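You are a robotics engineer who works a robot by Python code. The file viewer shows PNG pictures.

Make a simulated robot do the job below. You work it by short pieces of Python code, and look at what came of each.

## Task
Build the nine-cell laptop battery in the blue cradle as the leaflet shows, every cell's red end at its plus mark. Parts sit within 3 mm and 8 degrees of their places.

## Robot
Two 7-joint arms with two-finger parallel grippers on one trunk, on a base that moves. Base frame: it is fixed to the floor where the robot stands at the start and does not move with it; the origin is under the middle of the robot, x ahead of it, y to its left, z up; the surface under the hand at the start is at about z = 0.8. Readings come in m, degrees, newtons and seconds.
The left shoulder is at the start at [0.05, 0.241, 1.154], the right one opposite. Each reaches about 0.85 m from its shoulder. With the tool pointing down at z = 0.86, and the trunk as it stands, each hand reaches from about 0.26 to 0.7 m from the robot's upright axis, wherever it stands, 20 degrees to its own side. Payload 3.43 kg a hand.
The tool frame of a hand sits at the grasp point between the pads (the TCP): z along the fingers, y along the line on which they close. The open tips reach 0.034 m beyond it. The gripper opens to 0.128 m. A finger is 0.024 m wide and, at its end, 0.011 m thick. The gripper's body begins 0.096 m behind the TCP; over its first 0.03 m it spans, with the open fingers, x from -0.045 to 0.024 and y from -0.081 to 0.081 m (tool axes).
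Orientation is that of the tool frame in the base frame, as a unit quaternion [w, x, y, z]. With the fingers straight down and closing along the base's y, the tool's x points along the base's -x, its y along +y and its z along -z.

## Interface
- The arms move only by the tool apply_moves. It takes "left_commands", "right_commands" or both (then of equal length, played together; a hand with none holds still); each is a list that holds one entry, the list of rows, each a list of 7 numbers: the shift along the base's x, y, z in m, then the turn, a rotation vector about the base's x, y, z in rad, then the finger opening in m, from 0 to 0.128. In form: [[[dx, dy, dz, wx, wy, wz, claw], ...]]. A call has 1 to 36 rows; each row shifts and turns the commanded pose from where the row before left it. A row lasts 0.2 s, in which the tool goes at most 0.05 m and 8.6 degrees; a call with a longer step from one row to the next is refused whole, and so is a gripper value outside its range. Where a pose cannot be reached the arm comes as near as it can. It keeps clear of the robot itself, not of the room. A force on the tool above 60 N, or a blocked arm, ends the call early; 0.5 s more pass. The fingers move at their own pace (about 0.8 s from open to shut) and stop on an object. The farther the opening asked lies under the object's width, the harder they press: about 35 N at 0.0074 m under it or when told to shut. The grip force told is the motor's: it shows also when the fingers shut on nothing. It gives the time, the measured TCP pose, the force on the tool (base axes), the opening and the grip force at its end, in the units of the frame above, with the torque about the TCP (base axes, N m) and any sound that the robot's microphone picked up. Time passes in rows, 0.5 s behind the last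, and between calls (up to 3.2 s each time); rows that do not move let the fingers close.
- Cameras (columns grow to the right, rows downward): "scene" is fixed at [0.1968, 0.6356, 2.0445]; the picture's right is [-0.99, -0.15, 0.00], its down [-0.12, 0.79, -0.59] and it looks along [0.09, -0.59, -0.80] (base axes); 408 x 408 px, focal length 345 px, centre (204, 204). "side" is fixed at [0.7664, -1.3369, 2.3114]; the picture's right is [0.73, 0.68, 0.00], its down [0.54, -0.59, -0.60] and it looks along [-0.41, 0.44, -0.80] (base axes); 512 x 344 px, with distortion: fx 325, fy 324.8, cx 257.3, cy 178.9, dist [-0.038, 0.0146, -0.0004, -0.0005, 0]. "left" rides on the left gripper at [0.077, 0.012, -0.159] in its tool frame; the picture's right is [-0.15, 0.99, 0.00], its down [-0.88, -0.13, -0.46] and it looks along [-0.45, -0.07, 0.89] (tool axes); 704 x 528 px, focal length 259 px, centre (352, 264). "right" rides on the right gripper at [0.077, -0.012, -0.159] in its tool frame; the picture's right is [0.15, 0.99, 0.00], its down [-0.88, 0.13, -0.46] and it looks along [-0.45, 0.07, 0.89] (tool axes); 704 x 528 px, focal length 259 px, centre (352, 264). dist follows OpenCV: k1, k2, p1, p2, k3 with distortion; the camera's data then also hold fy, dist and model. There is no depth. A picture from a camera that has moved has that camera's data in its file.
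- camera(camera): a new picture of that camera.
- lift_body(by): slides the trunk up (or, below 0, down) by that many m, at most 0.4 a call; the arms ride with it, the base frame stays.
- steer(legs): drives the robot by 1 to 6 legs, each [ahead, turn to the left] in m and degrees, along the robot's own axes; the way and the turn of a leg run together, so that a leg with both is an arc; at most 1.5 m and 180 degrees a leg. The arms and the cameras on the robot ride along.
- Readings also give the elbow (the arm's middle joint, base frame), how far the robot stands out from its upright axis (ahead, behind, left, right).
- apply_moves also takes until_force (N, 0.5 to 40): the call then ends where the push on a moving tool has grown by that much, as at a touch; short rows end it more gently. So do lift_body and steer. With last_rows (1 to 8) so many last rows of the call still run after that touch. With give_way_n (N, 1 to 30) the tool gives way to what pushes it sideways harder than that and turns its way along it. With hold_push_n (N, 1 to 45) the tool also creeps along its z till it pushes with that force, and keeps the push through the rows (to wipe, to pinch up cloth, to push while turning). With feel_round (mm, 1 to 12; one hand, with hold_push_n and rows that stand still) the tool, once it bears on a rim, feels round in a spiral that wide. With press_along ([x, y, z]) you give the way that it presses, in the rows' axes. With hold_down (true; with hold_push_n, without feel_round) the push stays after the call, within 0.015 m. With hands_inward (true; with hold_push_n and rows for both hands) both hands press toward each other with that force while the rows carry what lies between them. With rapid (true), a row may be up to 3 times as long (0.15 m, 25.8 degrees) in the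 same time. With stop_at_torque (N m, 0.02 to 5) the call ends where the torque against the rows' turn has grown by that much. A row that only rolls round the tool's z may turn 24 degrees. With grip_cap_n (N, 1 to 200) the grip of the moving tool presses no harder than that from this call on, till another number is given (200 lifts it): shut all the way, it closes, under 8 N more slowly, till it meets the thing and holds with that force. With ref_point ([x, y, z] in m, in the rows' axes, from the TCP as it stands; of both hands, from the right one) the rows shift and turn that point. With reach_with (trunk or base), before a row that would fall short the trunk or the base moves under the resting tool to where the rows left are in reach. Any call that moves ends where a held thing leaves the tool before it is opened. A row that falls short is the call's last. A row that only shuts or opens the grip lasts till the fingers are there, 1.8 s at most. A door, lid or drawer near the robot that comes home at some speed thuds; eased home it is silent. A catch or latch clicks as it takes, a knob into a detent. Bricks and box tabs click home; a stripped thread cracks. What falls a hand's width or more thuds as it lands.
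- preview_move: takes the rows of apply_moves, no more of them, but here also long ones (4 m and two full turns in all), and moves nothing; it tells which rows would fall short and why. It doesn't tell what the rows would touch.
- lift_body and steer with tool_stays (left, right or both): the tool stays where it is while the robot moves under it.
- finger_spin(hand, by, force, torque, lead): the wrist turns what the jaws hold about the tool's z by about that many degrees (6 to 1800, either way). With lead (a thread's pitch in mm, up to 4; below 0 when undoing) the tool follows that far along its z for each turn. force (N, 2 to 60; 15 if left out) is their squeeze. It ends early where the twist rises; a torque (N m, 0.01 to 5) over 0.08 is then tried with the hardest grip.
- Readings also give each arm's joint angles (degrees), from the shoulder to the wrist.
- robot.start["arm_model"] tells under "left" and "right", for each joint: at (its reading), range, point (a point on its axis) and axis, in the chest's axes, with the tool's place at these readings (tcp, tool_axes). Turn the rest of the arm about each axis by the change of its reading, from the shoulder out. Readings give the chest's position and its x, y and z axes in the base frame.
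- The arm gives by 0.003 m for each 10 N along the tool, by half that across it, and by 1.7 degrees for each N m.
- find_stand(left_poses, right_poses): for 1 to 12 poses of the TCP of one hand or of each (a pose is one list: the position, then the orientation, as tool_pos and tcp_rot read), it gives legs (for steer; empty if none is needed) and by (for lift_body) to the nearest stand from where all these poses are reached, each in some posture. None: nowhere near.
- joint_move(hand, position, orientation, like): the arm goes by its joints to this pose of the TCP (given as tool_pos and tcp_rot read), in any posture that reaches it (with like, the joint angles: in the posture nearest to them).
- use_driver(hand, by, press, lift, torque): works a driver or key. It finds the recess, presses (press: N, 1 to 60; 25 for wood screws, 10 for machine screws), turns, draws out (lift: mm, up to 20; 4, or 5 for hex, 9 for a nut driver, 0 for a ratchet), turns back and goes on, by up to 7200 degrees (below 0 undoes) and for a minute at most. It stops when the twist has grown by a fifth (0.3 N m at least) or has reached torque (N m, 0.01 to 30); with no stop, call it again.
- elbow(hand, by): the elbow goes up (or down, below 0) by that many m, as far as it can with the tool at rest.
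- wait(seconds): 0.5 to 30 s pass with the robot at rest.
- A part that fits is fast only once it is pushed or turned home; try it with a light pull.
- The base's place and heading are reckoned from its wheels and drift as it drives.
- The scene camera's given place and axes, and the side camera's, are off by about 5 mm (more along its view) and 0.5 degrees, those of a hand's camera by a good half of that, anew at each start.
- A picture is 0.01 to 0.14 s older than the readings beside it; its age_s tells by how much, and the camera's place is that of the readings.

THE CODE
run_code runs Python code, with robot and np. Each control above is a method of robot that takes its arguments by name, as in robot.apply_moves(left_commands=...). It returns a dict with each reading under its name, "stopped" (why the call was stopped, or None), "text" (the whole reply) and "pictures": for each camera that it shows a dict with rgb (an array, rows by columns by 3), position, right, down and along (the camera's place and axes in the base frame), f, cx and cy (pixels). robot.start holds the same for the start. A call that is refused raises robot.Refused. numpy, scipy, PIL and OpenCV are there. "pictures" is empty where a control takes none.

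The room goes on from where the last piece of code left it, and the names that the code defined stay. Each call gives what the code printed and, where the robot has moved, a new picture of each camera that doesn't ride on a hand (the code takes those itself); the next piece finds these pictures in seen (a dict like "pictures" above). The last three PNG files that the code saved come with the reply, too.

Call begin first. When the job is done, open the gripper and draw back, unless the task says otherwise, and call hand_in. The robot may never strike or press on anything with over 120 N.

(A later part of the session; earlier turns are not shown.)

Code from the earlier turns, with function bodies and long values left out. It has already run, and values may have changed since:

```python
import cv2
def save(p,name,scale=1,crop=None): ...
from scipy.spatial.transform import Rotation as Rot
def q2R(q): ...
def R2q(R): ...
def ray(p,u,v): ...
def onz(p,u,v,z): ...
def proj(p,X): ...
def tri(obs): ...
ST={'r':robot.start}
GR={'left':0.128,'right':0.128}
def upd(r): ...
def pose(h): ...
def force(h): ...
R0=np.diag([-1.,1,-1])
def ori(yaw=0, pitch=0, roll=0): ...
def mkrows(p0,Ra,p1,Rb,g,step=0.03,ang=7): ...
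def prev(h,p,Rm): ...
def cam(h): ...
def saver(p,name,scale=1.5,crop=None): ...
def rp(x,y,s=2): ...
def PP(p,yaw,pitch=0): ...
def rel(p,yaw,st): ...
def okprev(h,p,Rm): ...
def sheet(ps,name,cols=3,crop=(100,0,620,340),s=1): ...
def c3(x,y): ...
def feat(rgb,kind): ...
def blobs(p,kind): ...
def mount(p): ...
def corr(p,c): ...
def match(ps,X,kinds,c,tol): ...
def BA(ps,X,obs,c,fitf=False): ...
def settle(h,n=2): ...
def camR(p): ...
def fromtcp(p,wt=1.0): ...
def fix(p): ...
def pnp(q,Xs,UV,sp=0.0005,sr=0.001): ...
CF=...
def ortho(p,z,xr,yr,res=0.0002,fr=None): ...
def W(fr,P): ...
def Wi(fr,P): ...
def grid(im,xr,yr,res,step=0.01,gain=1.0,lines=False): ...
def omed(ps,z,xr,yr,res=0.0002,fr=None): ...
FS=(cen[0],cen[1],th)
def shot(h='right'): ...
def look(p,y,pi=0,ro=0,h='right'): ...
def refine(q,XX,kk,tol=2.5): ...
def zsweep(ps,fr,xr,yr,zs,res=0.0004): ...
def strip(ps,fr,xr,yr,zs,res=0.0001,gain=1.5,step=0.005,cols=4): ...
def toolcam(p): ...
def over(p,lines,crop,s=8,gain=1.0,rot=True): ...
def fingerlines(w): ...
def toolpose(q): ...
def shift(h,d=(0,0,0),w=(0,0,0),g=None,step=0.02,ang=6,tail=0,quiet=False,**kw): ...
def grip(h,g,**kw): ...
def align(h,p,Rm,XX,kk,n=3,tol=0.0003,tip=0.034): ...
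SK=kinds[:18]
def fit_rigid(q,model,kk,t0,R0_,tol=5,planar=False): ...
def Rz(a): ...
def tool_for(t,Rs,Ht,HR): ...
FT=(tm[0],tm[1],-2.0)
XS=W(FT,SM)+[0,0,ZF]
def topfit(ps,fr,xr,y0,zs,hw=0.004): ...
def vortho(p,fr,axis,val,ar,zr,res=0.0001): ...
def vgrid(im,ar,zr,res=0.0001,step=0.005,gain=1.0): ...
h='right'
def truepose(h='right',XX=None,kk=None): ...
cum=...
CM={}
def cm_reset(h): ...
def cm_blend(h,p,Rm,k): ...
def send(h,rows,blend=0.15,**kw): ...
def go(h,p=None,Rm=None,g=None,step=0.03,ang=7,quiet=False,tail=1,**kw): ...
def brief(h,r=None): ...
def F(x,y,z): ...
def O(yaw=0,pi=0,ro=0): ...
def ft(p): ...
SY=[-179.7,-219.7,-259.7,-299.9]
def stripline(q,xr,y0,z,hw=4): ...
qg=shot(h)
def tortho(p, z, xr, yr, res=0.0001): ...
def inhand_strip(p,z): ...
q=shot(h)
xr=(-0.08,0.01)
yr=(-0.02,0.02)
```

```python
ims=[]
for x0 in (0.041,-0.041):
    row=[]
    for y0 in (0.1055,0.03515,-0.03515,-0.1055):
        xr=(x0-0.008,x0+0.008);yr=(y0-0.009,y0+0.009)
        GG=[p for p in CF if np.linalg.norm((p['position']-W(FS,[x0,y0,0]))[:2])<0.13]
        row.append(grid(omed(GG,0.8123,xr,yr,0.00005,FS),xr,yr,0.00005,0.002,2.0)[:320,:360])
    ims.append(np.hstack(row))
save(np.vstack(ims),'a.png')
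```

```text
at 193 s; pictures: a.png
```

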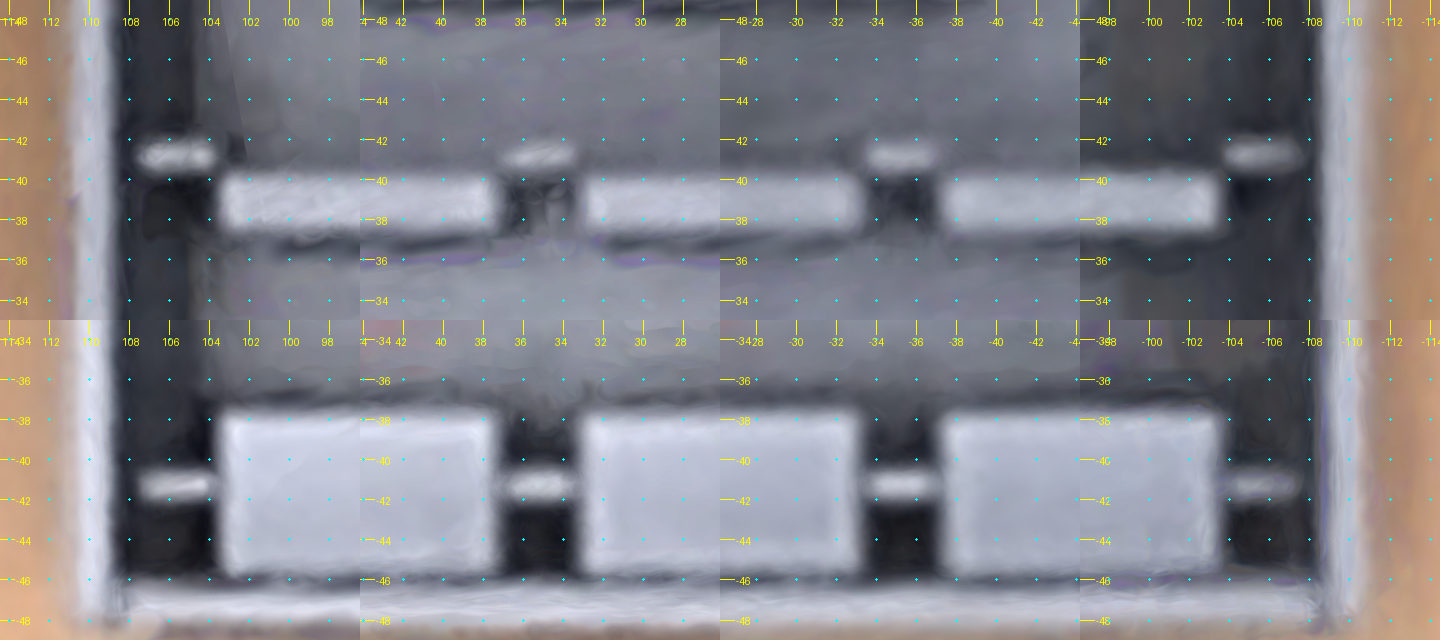

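```python
def fine(h,p,Rm,ref=(0,0,0.046),n=3,tol=0.00035,XX=None,kk=None,atol=0.15):
    # bring tool point ref to where it would be with the tool at (p,Rm)
    ref=np.array(ref)
    for i in range(n+1):
        q,pt,Rt,m=truepose(h,XX,kk)
        e=(p+Rm@ref)-(pt+Rt@ref); w=Rot.from_matrix(Rm@Rt.T).as_rotvec()
        print(' err',np.round(Rz(-FT[2])@e*1000,2),'deg',np.round(np.degrees(w),2),'marks',m)
        if (np.abs(e[:2]).max()<tol and np.degrees(np.abs(w)).max()<atol*2) or i==n: break
        k=1.0 if i==0 else 0.7
        if np.degrees(np.abs(w)).max()<atol: w=w*0
        dp=e-np.cross(w,Rt@ref)
        shift(h,dp*k,w*k,tail=2,quiet=True,blend=0)
    return q,e
go(h,F(30.3,105.35,895),O(),step=0.025)
go(h,F(30.3,105.35,871),O(),step=0.006,tail=2)
q,e=fine(h,F(30.3,105.35,871),O(),ref=(0.03,0,0.046))
print(inhand_strip(q,0.0282))
saver(q,'a.png',6,(270,100,500,300))
```

```text
r t 196.2 FT [ 28.8 103.6 894.5] ypr [-1.9  0.   0.3] F [0.2, 0.3, -0.5] M [-0.01, -0.02, 0.0] w 0.0019 gf 34.7 
r t 197.5 FT [ 31.7 105.6 871.1] ypr [-1.9  0.   0.3] F [-0.1, 1.2, -0.3] M [0.0, 0.0, 0.0] w 0.0019 gf 34.8 
 err [-0.74  0.86  0.8 ] deg [-0.32 -0.   -0.01] marks 17
 err [-0.66  0.18  0.21] deg [ 0.27  0.06 -0.  ] marks 17
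 err [-0.57  0.05  0.04] deg [ 0.21  0.06 -0.01] marks 17
 err [ 0.26 -0.8  -0.03] deg [-0.31  0.05  0.02] marks 17
(array([0.25, 0.3 ]), np.float64(-70.2))
at 200 s; pictures: scene, side, a.png
```

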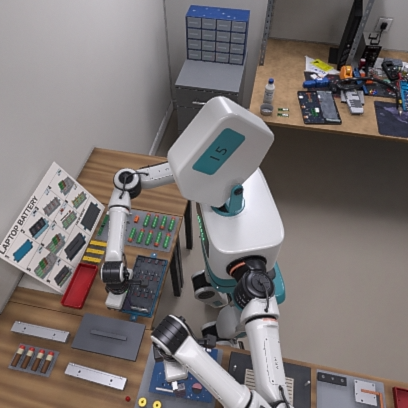

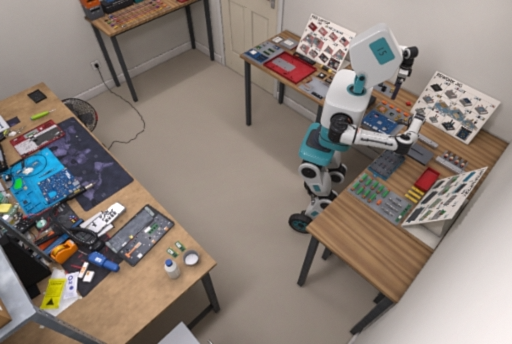

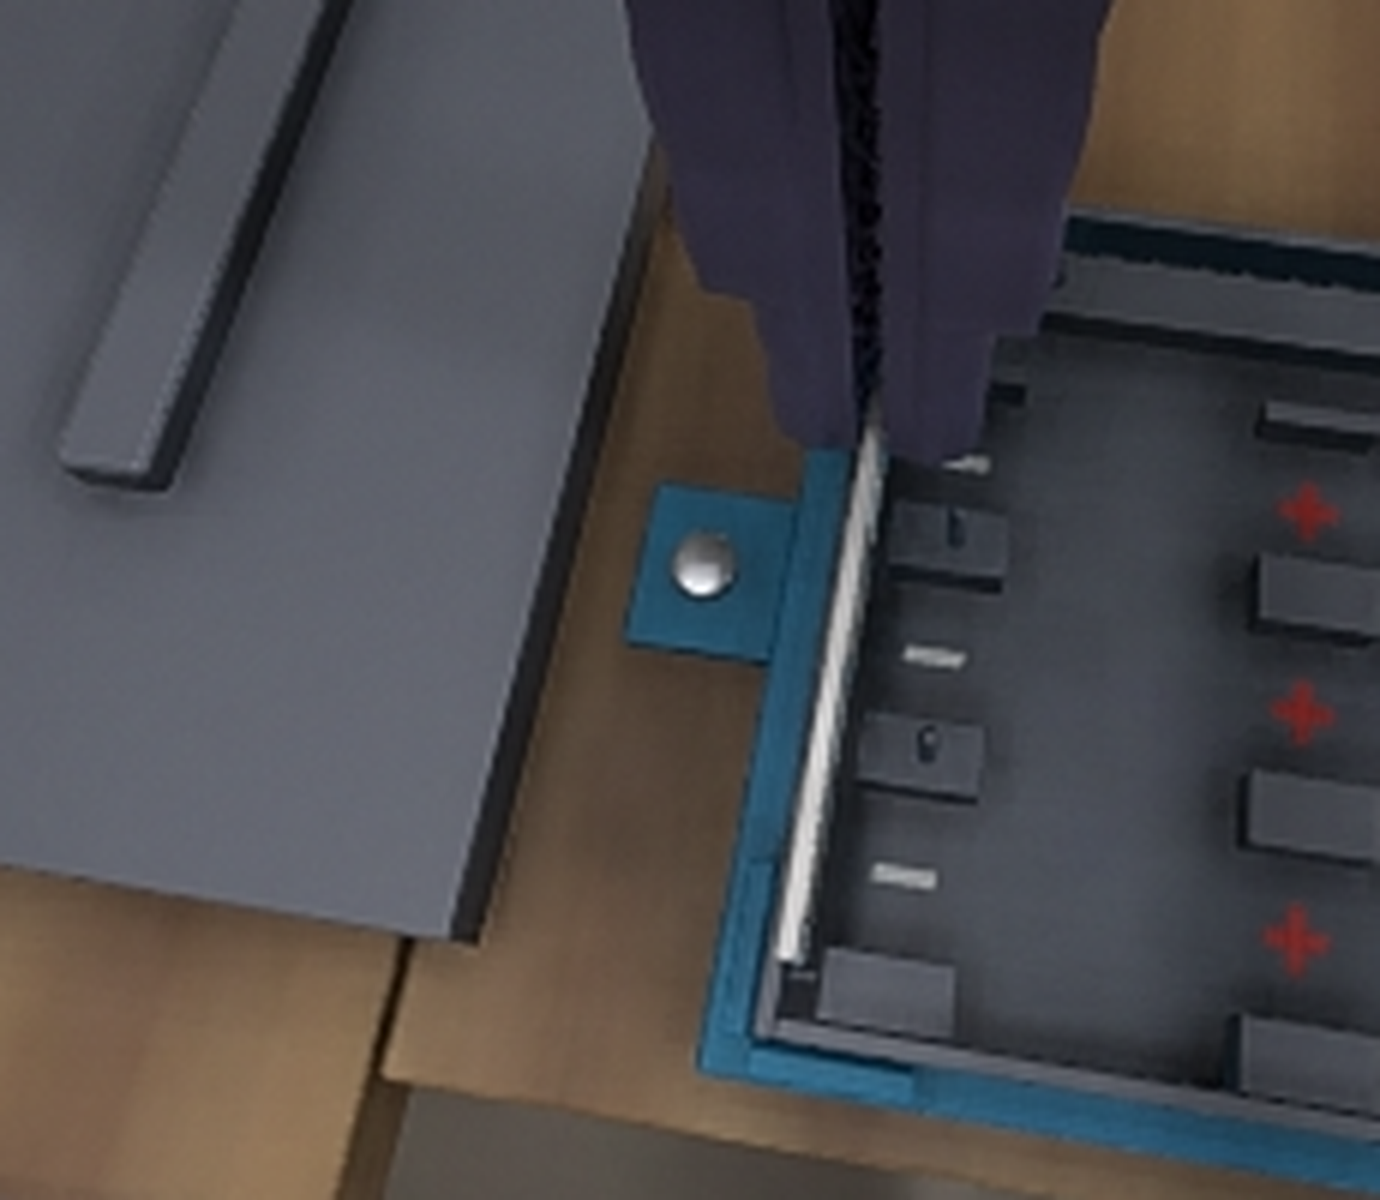

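```python
def creep(h,p,Rm,ref,zs,k=0.8,tol=0.0004):
    # stepwise descent with lateral correction; p is the target with the final z given in zs
    ref=np.array(ref)
    q,pt,Rt,m=truepose(h)
    for z in list(zs)+[None]:
        tgt=np.array([p[0],p[1],(z or 0)/1000])
        e=(tgt+Rm@ref)-(pt+Rt@ref); w=Rot.from_matrix(Rm@Rt.T).as_rotvec(degrees=True)
        print(' z %.1f err'%(pt[2]*1000),np.round((Rz(-FT[2])@e)[:2]*1000,2),'deg',np.round(w,2),'marks',m,'F',force(h))
        if z is None: break
        d=e.copy(); d[:2]*=k
        shift(h,d,tail=2,quiet=True,blend=0,step=0.004); q,pt,Rt,m=truepose(h)
    return q,e
q,e=creep(h,F(30.2,105.35,0),O(),(0.03,0,0.046),[869.5,868.2])
```

```text
z 871.0 err [ 0.16 -0.8 ] deg [-0.31  0.04  0.02] marks 17 F [-0.6  0.6 -1. ]
 z 869.8 err [-0.07  0.32] deg [-0.28  0.04  0.02] marks 17 F [-0.4 -0.4 -0.2]
 z 868.4 err [-0.07 -0.2 ] deg [-0.31  0.02 -0.  ] marks 17 F [ 0.8 -0.4  1. ]
at 201 s; pictures: scene, side
```

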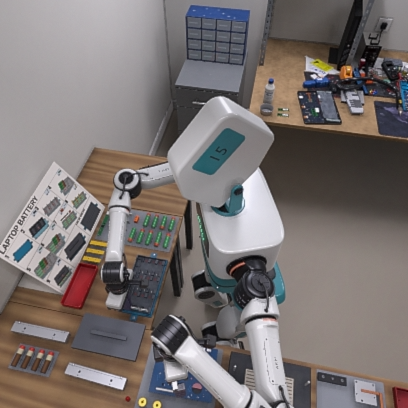

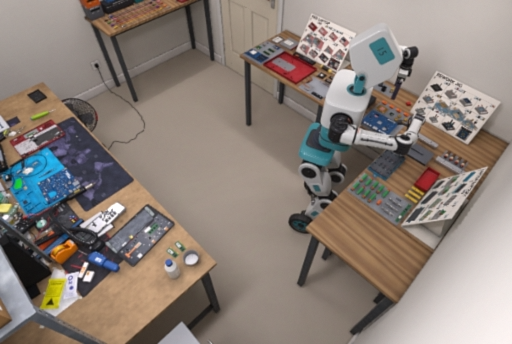

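```python
r=shift(h,[0,0,-0.014],step=0.001,until_force=4)
q,pt,Rt,m=truepose(); print(ft(pt),m,inhand_strip(q,0.0282))
saver(q,'a.png',6,(270,100,500,300))
```

```text
r t 204.6 FT [ 30.7 105.9 856.2] ypr [-2.1  0.   0.2] F [0.3, -0.2, 0.4] M [0.02, -0.03, 0.0] w 0.0019 gf 35.3 STOP stopped in row 14 (right hand): the force on the tool changed by as much as was asked; the
   >> heard: snap
[ 30.37 105.23 856.36] 17 (array([0.27, 0.31]), np.float64(-70.30000000000001))
at 205 s; pictures: scene, side, a.png
```

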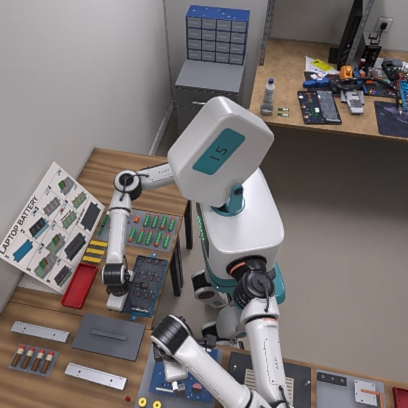

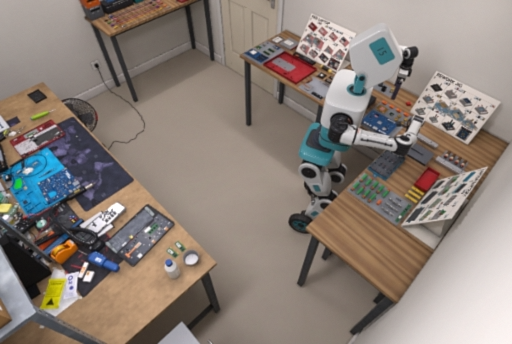

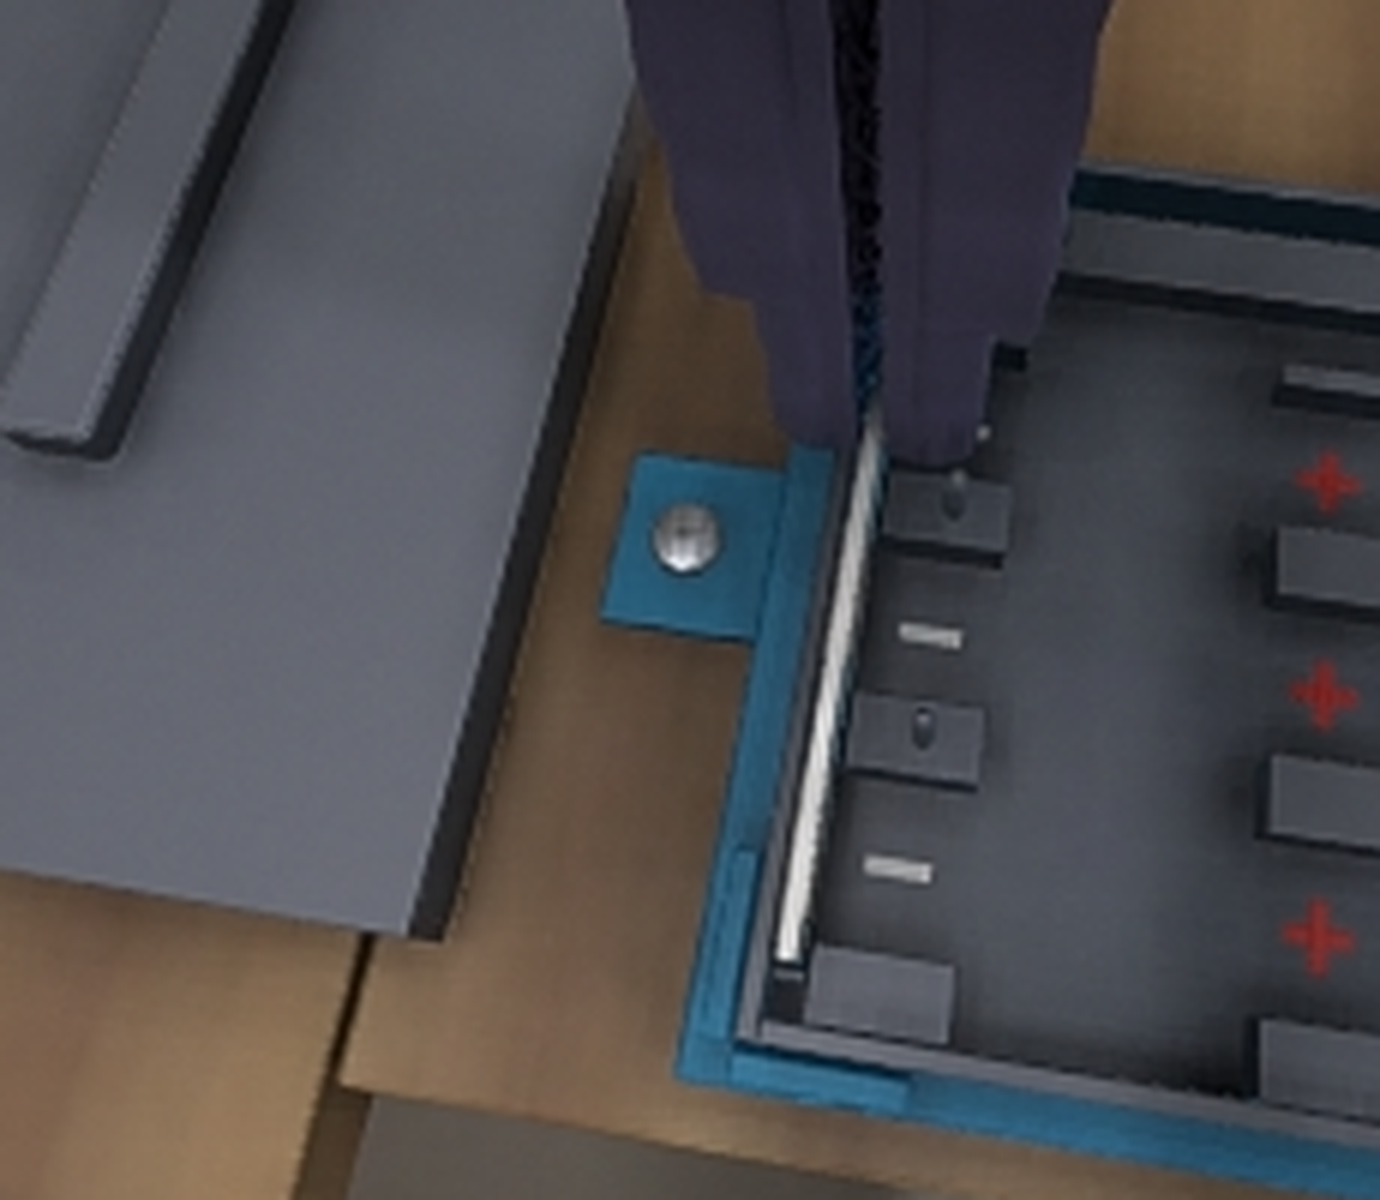

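```python
def strip_pick(y0,zg):
    go(h,F(224,y0,895),O(),g=0.016,quiet=True)
    go(h,F(224,y0,860),O(),step=0.01,quiet=True,tail=2)
    q=shot(h); ys=(stripline(q,(158,175),y0,820)+stripline(q,(185,205),y0,820))/2; pt=ft(toolpose(q)[0]); print('tool',pt,'strip y',ys)
    dy=ys-0.25-pt[1]; assert abs(dy)<2.5
    shift(h,Rz(FT[2])@np.array([0,dy*0.7,zg-860])/1000,step=0.004,tail=1)
    z=ft(toolpose(shot(h))[0])[2]
    grip(h,0.0)
    shift(h,[0,0,0.012],step=0.003,quiet=True); shift(h,[0,0,0.035],step=0.012,tail=1)
    q=shot(h); yy,xe=inhand_strip(q,(z-820)/1000); print('in hand',yy,xe,z)
    return yy.mean(),xe,z-802
def strip_hover(ys,yy,xe,zb):
    p=F(-39.9-xe,ys-yy,0); ref=(0.03,0,zb/1000)
    go(h,p+[0,0,0.895],O(),step=0.025,quiet=True)
    go(h,p+[0,0,(827+zb)/1000],O(),step=0.006,tail=2,quiet=True)
    q,e=creep(h,p,O(),ref,[825+zb,823.5+zb,822+zb])
    return q,e
grip(h,0.009); shift(h,[0,0,0.04],step=0.008)
a=strip_pick(SY[1],847.5); q,e=strip_hover(35.2,*a)
saver(q,'a.png',6,(220,100,500,300))
```

```text
r t 205.5 FT [ 30.6 105.9 856.1] ypr [-2.1  0.   0.2] F [0.0, 0.3, 0.4] M [0.0, -0.04, 0.0] w 0.0098 gf 0.1 
r t 207.0 FT [ 30.6 105.9 896.7] ypr [-2.1  0.   0.2] F [-0.2, 0.5, 0.6] M [0.0, 0.0, 0.0] w 0.0098 gf 0.0 
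tool [ 224.56 -219.99  860.51] strip y -219.58798525258493
r t 212.5 FT [ 223.6 -220.2  847.8] ypr [-2.1  0.   0.2] F [0.1, 0.2, -0.4] M [-0.02, 0.0, 0.0] w 0.016 gf 0.0 
r t 213.7 FT [ 223.6 -219.9  847.8] ypr [-1.9 -0.1 -0.3] F [0.0, -0.7, -0.7] M [-0.01, 0.02, 0.0] w 0.0019 gf 35.2 
r t 216.0 FT [ 224.9 -220.2  894.9] ypr [-1.9 -0.1 -0.3] F [1.0, 0.8, 0.2] M [-0.02, 0.02, 0.03] w 0.0019 gf 34.7 
in hand [0.21 0.28] -69.1 848.03
 z 872.5 err [-0.26  0.23] deg [-0.02  0.14  0.06] marks 16 F [0.5 0.4 1. ]
 z 871.3 err [-0.18  0.24] deg [-0.07  0.09  0.06] marks 16 F [-0.6 -0.1  0.4]
 z 869.8 err [-0.18  0.19] deg [-0.01  0.11  0.05] marks 16 F [-1.5  0.4  0.4]
 z 867.6 err [ 0.09 -0.83] deg [0.03 0.12 0.05] marks 16 F [-0.6 -0.9 -1.2]
at 222 s; pictures: scene, side, a.png
```

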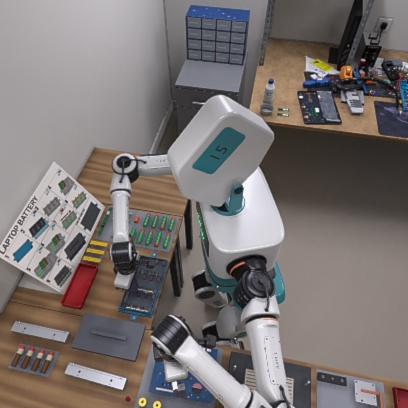

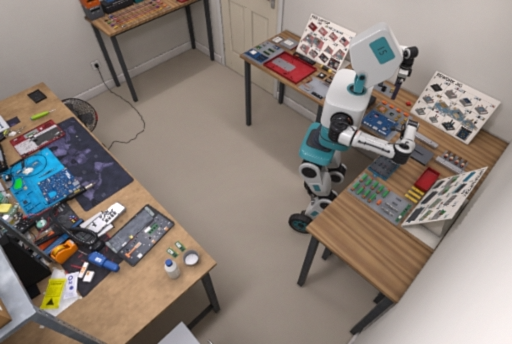

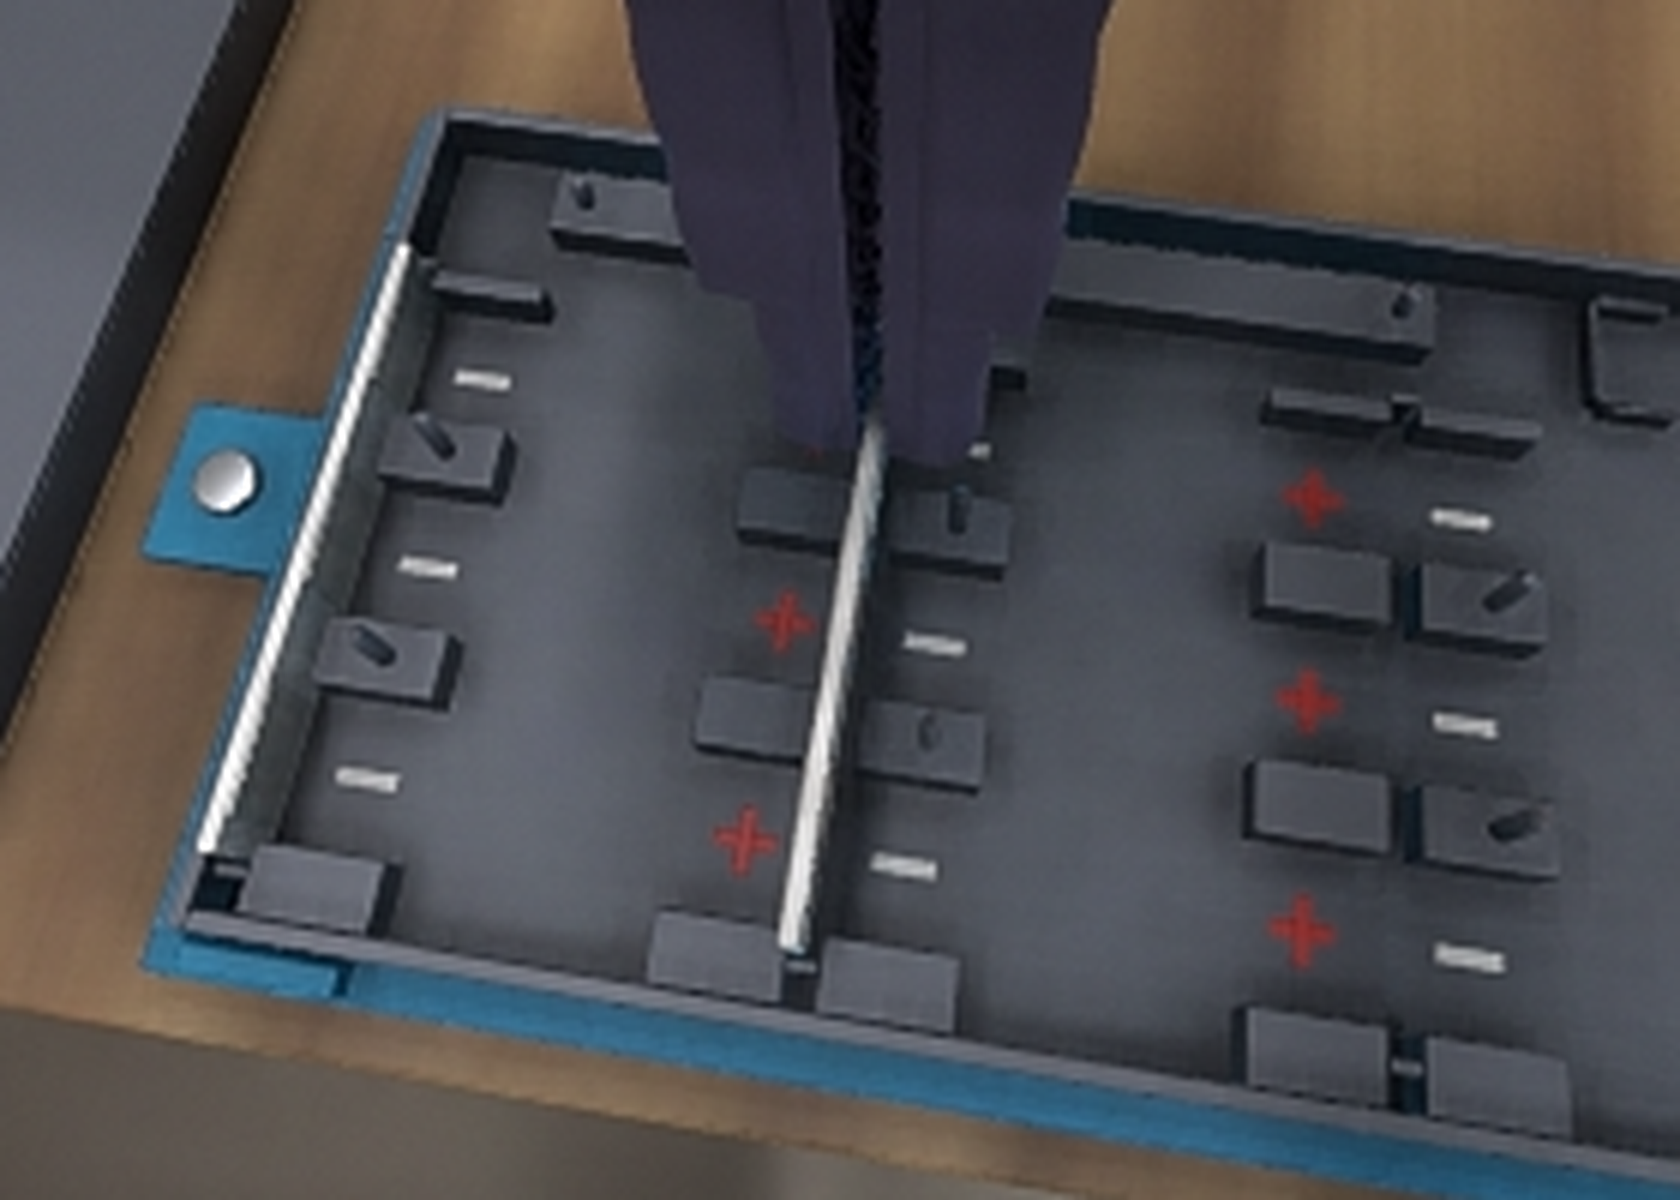

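```python
def nudge(h,p,Rm,ref,tolx=0.35,toly=0.5,n=5,k=0.6):
    ref=np.array(ref)
    for i in range(n+1):
        q,pt,Rt,m=truepose(h)
        e=Rz(-FT[2])@((p+Rm@ref)-(pt+Rt@ref))*1000; w=Rot.from_matrix(Rm@Rt.T).as_rotvec(degrees=True)
        print(' z %.1f err'%(pt[2]*1000),np.round(e[:2],2),'deg',np.round(w,2),'marks',m,'F',force(h))
        bad=np.abs(e[:2])>[tolx,toly]
        if not bad.any(): return True
        if i==n: return False
        d=np.r_[np.where(bad,e[:2]*k,0),0]
        shift(h,Rz(FT[2])@d/1000,tail=2,quiet=True,blend=0)
def strip_insert(ys,yy,xe,zb):
    p=F(-39.9-xe,ys-yy,0); ref=(0.03,0,zb/1000)
    if not nudge(h,p,O(),ref): print('not aligned'); return False
    r=shift(h,[0,0,-0.014],step=0.001,until_force=4)
    q,pt,Rt,m=truepose(); print(ft(pt),'bottom',pt[2]*1000-zb,m,inhand_strip(q,(zb-18)/1000))
    return 'snap' in r['text']
ok=strip_insert(35.2,*a); print(ok)
if ok:
    grip(h,0.009); shift(h,[0,0,0.04],step=0.008)
    saver(shot(h),'a.png',4,(200,60,520,300))
```

```text
z 867.6 err [ 0.09 -0.83] deg [0.03 0.12 0.05] marks 16 F [-0.6 -0.9 -1.2]
 z 867.7 err [-0.08  0.2 ] deg [-0.05  0.09  0.05] marks 16 F [-0.7  0.7 -0.2]
r t 225.2 FT [ 28.4  35.3 862.6] ypr [-1.9  0.2  0.1] F [-0.8, -0.2, -0.9] M [0.03, -0.02, -0.03] w 0.0019 gf 34.9 STOP stopped in row 8 (right hand): the force on the tool changed by as much as was asked; the 
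[ 28.72  34.93 863.51] bottom 817.4841968303535 16 (array([0.31, 0.39]), np.float64(-69.0))
False
at 225 s; pictures: scene, side
```

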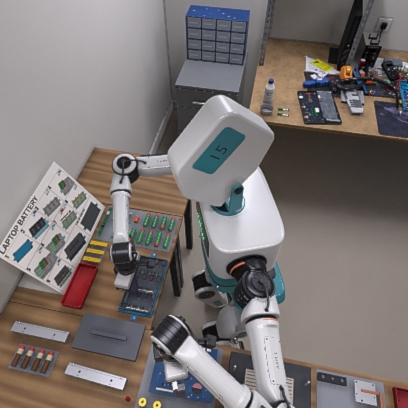

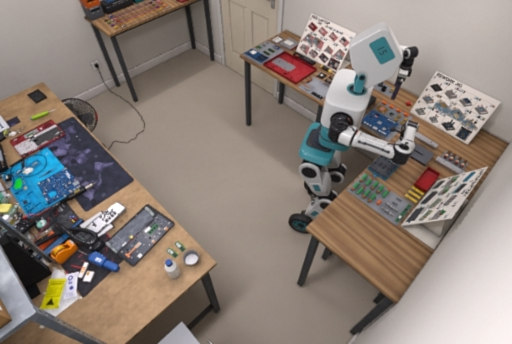

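```python
q,pt,Rt,m=truepose()
xr=(-0.05,0.02);yr=(0.02,0.05)
a1=grid(ortho(q,0.8203,xr,yr,0.00007,FT),xr,yr,0.00007,0.005,1.5)
a2=grid(ortho(q,0.8365,xr,yr,0.00007,FT),xr,yr,0.00007,0.005,1.5)
save(np.hstack([a1,a2]),'a.png')
print(ft(q['position']))
pl=cam('left'); saver(pl,'b.png',2)
```

```text
[ -44.4    23.35 1019.55]
at 225 s; pictures: a.png, b.png
```

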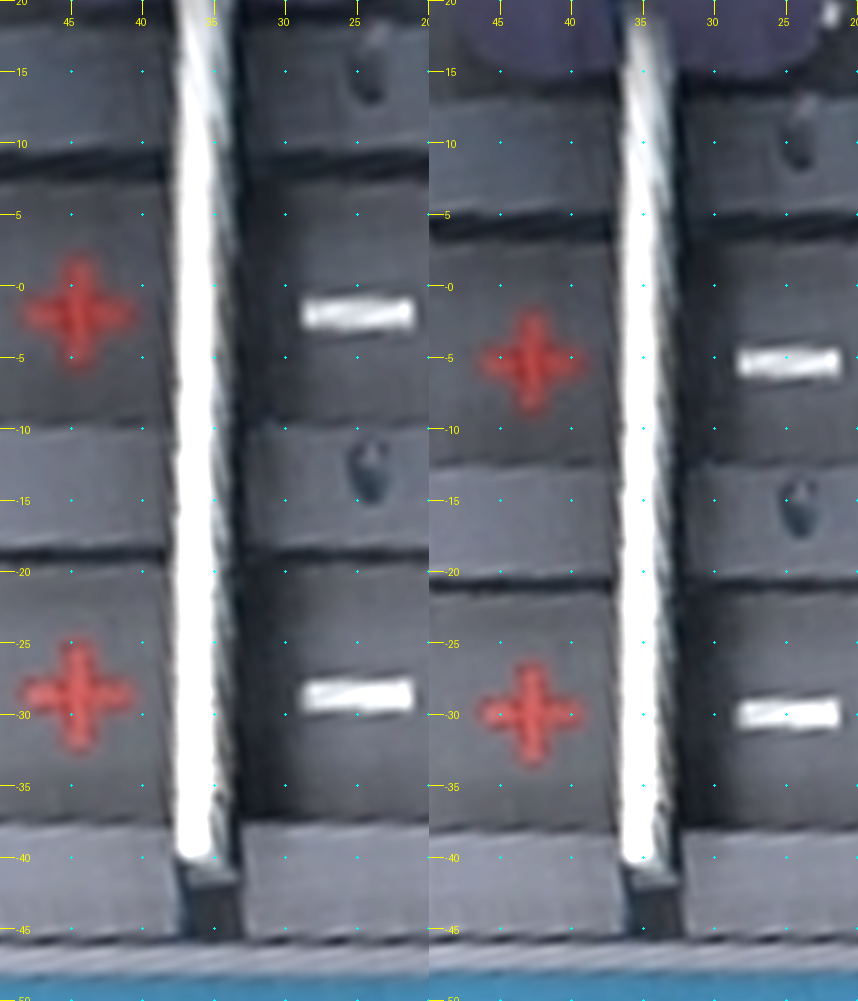

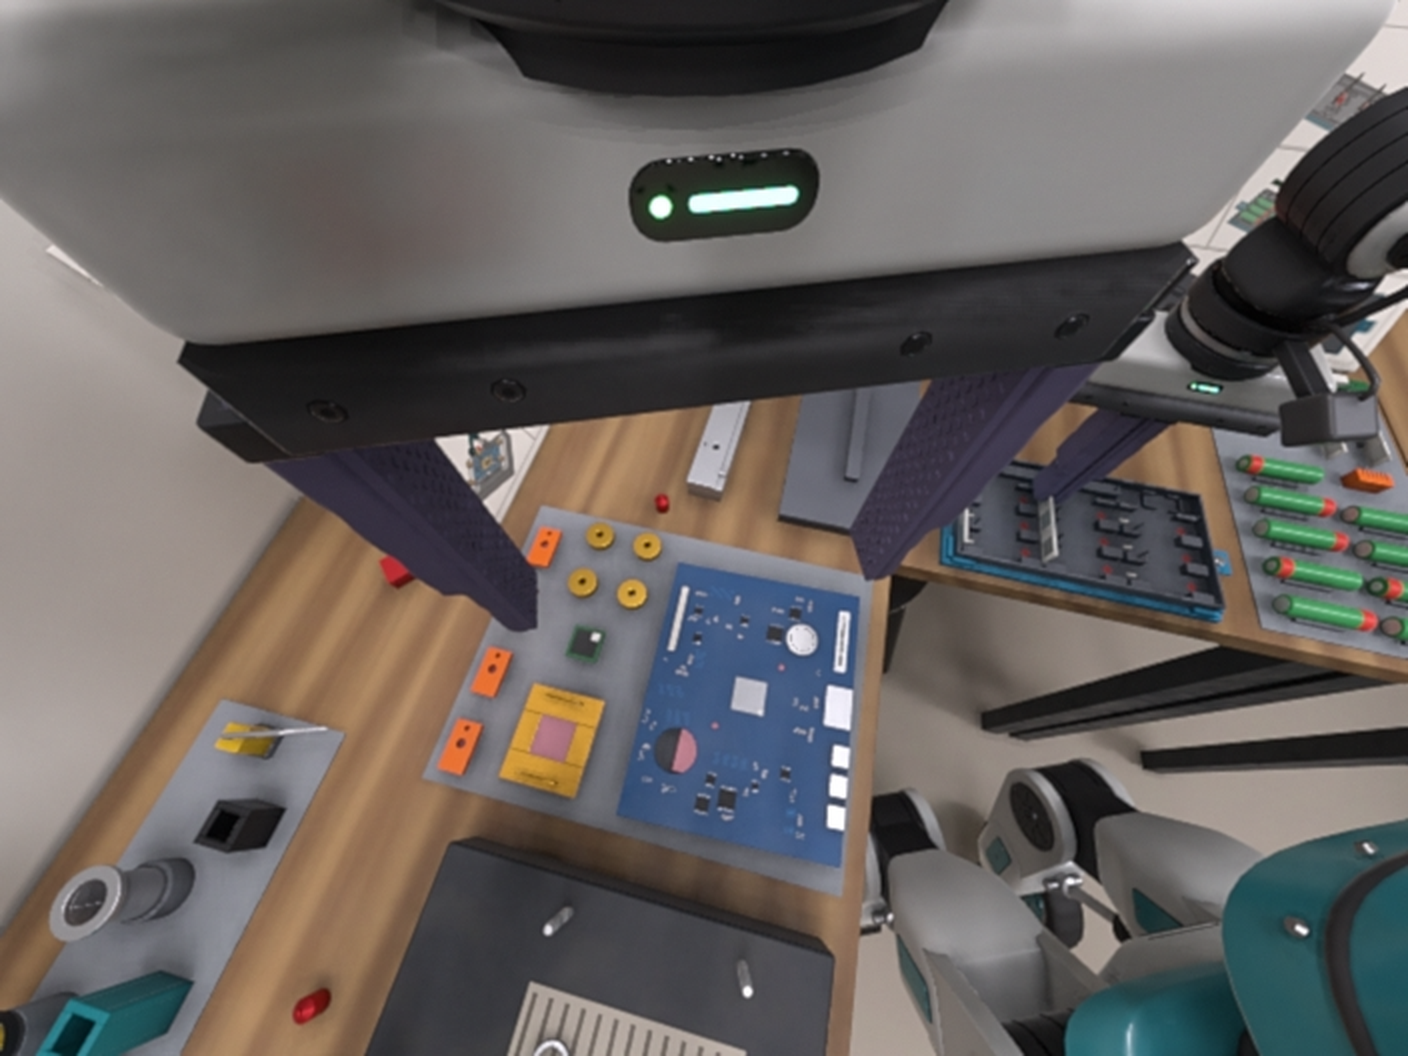

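```python
shift(h,Rz(FT[2])@np.array([0.0006,0,0.0025]),tail=2,blend=0)
nudge(h,F(29.3,34.95,0),O(),(0.03,0,0.046),tolx=0.25)
print(inhand_strip(shot(h),0.028))
r=shift(h,[0,0,-0.012],step=0.001,until_force=4)
q,pt,Rt,m=truepose(); print(ft(pt),inhand_strip(q,0.028))
saver(q,'a.png',6,(220,100,500,300))
```

```text
r t 225.8 FT [ 29.6  35.8 866.2] ypr [-1.9  0.2  0.1] F [0.5, -0.7, -1.0] M [0.02, 0.01, 0.0] w 0.0019 gf 34.9 
 z 866.1 err [0.03 0.4 ] deg [-0.11 -0.16 -0.01] marks 16 F [ 0.5 -0.7 -1. ]
(array([0.3 , 0.41]), np.float64(-69.0))
r t 228.4 FT [ 27.7  34.4 856.3] ypr [-1.9 -0.2  0.1] F [-0.2, 0.3, 1.9] M [0.0, -0.24, -0.06] w 0.0019 gf 35.3 
   >> heard: snap
[ 29.2   34.77 855.72] (array([0.35, 0.47]), np.float64(-69.1))
at 228 s; pictures: scene, side, a.png
```

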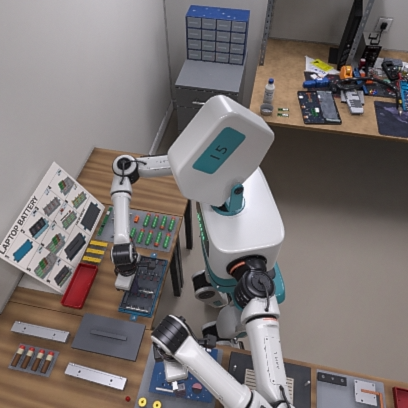

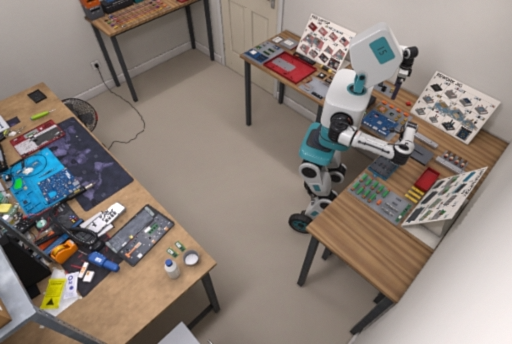

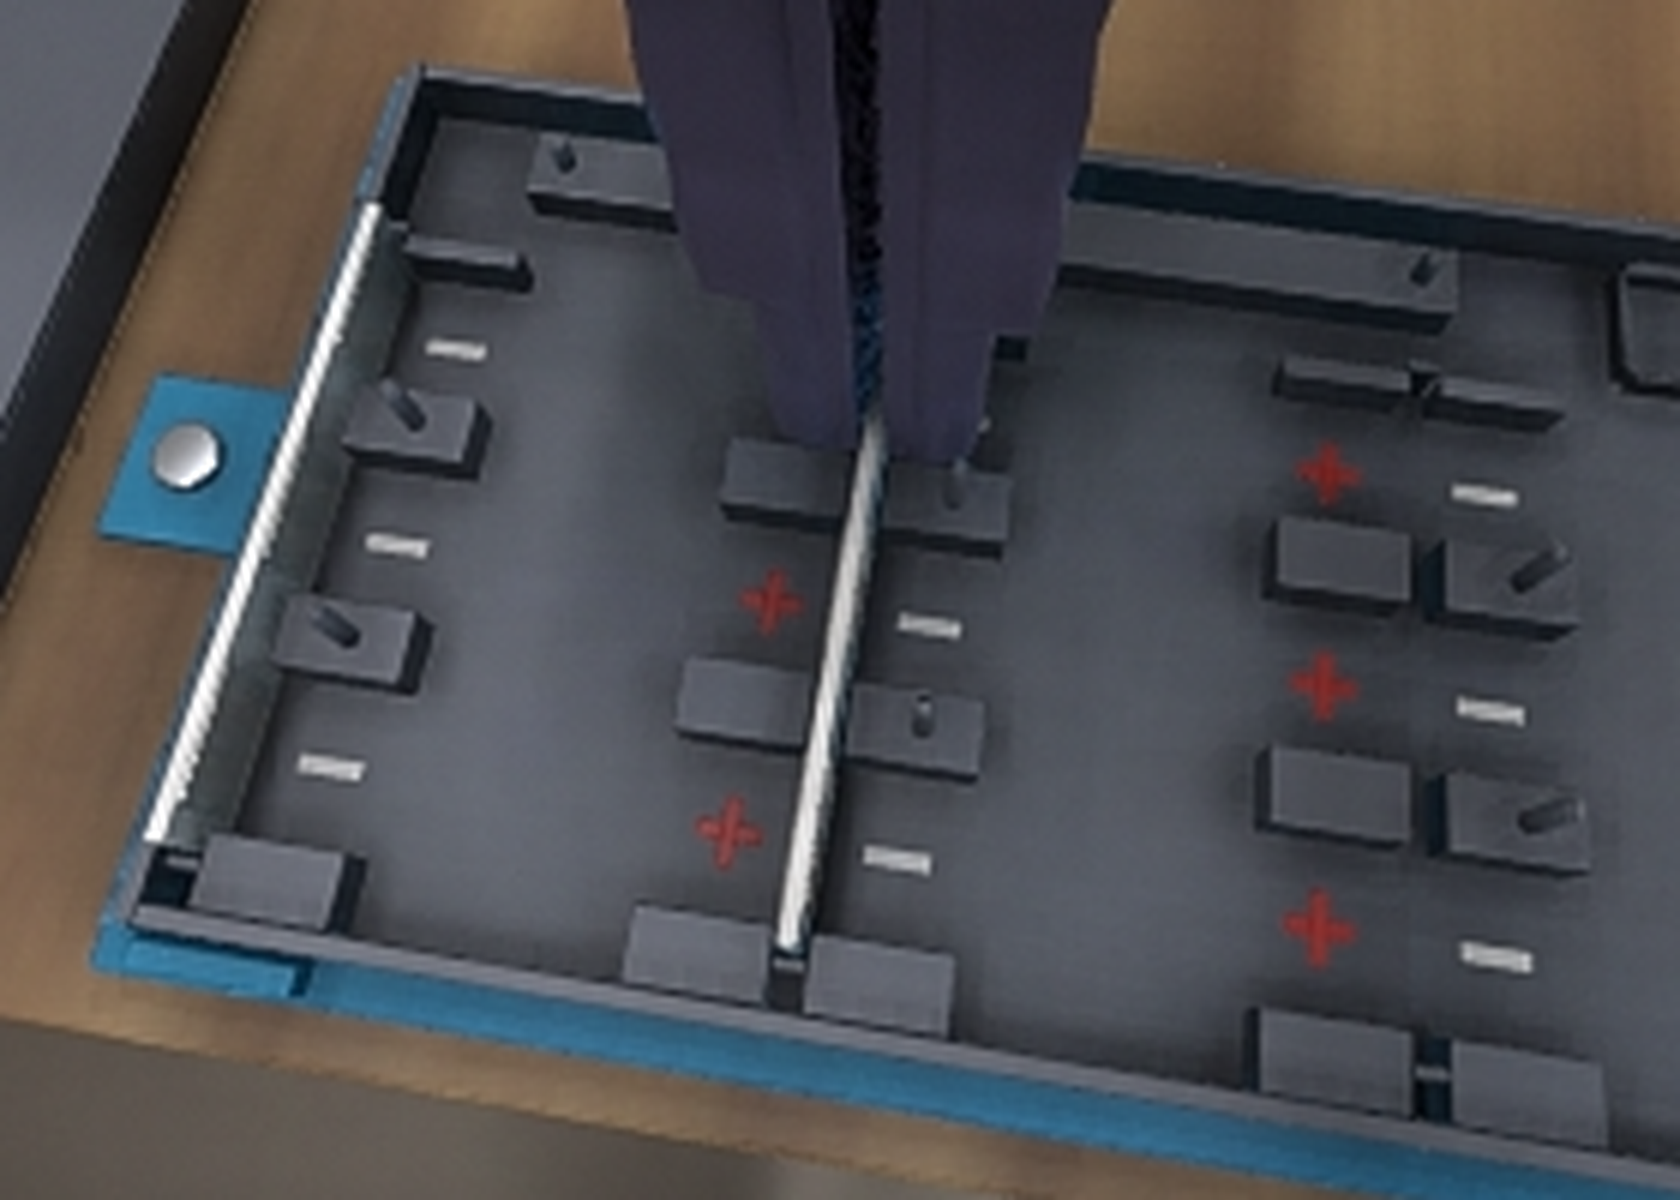

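```python
grip(h,0.009); shift(h,[0,0,0.04],step=0.008)
def creep(h,p,Rm,ref,zs,k=0.7,tolx=0.2,toly=0.4):
    ref=np.array(ref)
    q,pt,Rt,m=truepose(h)
    for z in list(zs)+[None]:
        tgt=np.array([p[0],p[1],(z or 0)/1000])
        e=Rz(-FT[2])@((tgt+Rm@ref)-(pt+Rt@ref))*1000; w=Rot.from_matrix(Rm@Rt.T).as_rotvec(degrees=True)
        print(' z %.1f err'%(pt[2]*1000),np.round(e[:2],2),'deg',np.round(w,2),'marks',m,'F',force(h))
        if z is None: break
        d=e.copy(); d[:2]=np.where(np.abs(e[:2])>[tolx,toly],np.where(np.abs(e[:2])>1.2,e[:2]*0.9,e[:2]*k),0)
        shift(h,Rz(FT[2])@d/1000,tail=2,quiet=True,blend=0,step=0.004); q,pt,Rt,m=truepose(h)
    return q,e
def strip_insert(ys,yy,xe,zb):
    p=F(-39.85-xe,ys-yy,0); ref=(0.03,0,zb/1000)
    if not nudge(h,p,O(),ref,tolx=0.28): print('not aligned'); return False
    r=shift(h,[0,0,-0.014],step=0.001,until_force=4)
    q,pt,Rt,m=truepose(); print(ft(pt),'bottom',pt[2]*1000-zb,m,inhand_strip(q,(zb-18)/1000))
    return 'snap' in r['text']
a=strip_pick(SY[2],847.5); q,e=strip_hover(-35.2,*a)
ok=strip_insert(-35.2,*a); print(ok)
saver(shot(h),'a.png',5,(220,100,520,300))
```

```text
r t 229.6 FT [ 28.4  34.5 854. ] ypr [-1.9 -0.2  0.1] F [0.3, -0.6, -0.3] M [0.03, -0.03, -0.03] w 0.0099 gf 0.1 
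r t 231.1 FT [ 29.8  34.8 895.3] ypr [-1.9 -0.2  0.1] F [-0.3, 0.0, -0.8] M [0.0, -0.01, -0.02] w 0.0099 gf 0.0 
tool [ 224.35 -259.35  860.81] strip y -259.24924165885676
r t 236.4 FT [ 223.9 -260.2  848.8] ypr [-2.1  0.3  0.1] F [-0.1, 0.3, -0.4] M [0.02, -0.03, 0.0] w 0.0157 gf 0.1 
r t 237.6 FT [ 223.7 -260.   848.8] ypr [-2.1  0.2  0.1] F [0.5, 0.5, 0.2] M [0.0, 0.03, -0.03] w 0.0019 gf 34.9 
r t 239.7 FT [ 225.  -260.3  896.5] ypr [-2.1  0.2  0.1] F [0.2, 0.1, -1.0] M [-0.04, -0.01, 0.01] w 0.0019 gf 35.4 
in hand [0.27 0.37] -69.80000000000001 848.88
 z 874.2 err [-0.55 -0.21] deg [-0.13 -0.26  0.02] marks 17 F [-0.5 -0.1  0.2]
 z 871.7 err [-0.53 -0.21] deg [-0.11 -0.22  0.02] marks 16 F [ 0.3 -0.7 -0.3]
 z 870.1 err [-0.09 -0.19] deg [-0.07 -0.22  0.02] marks 16 F [0.7 0.3 0.3]
 z 869.0 err [-0.09 -0.2 ] deg [-0.09 -0.25  0.02] marks 16 F [-0.4 -0.8  0. ]
 z 869.0 err [-0.04 -0.19] deg [-0.09 -0.25  0.02] marks 16 F [-0.4 -0.8  0. ]
r t 249.3 FT [ 30.  -35.9 856.2] ypr [-2.1  0.3 -0. ] F [0.8, -2.7, 3.0] M [-0.01, 0.06, -0.01] w 0.0019 gf 35.1 
   >> heard: snap
[ 30.13 -35.36 856.57] bottom 809.6932448927275 15 (array([0.3 , 0.33]), np.float64(-69.80000000000001))
True
at 249 s; pictures: scene, side, a.png
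```

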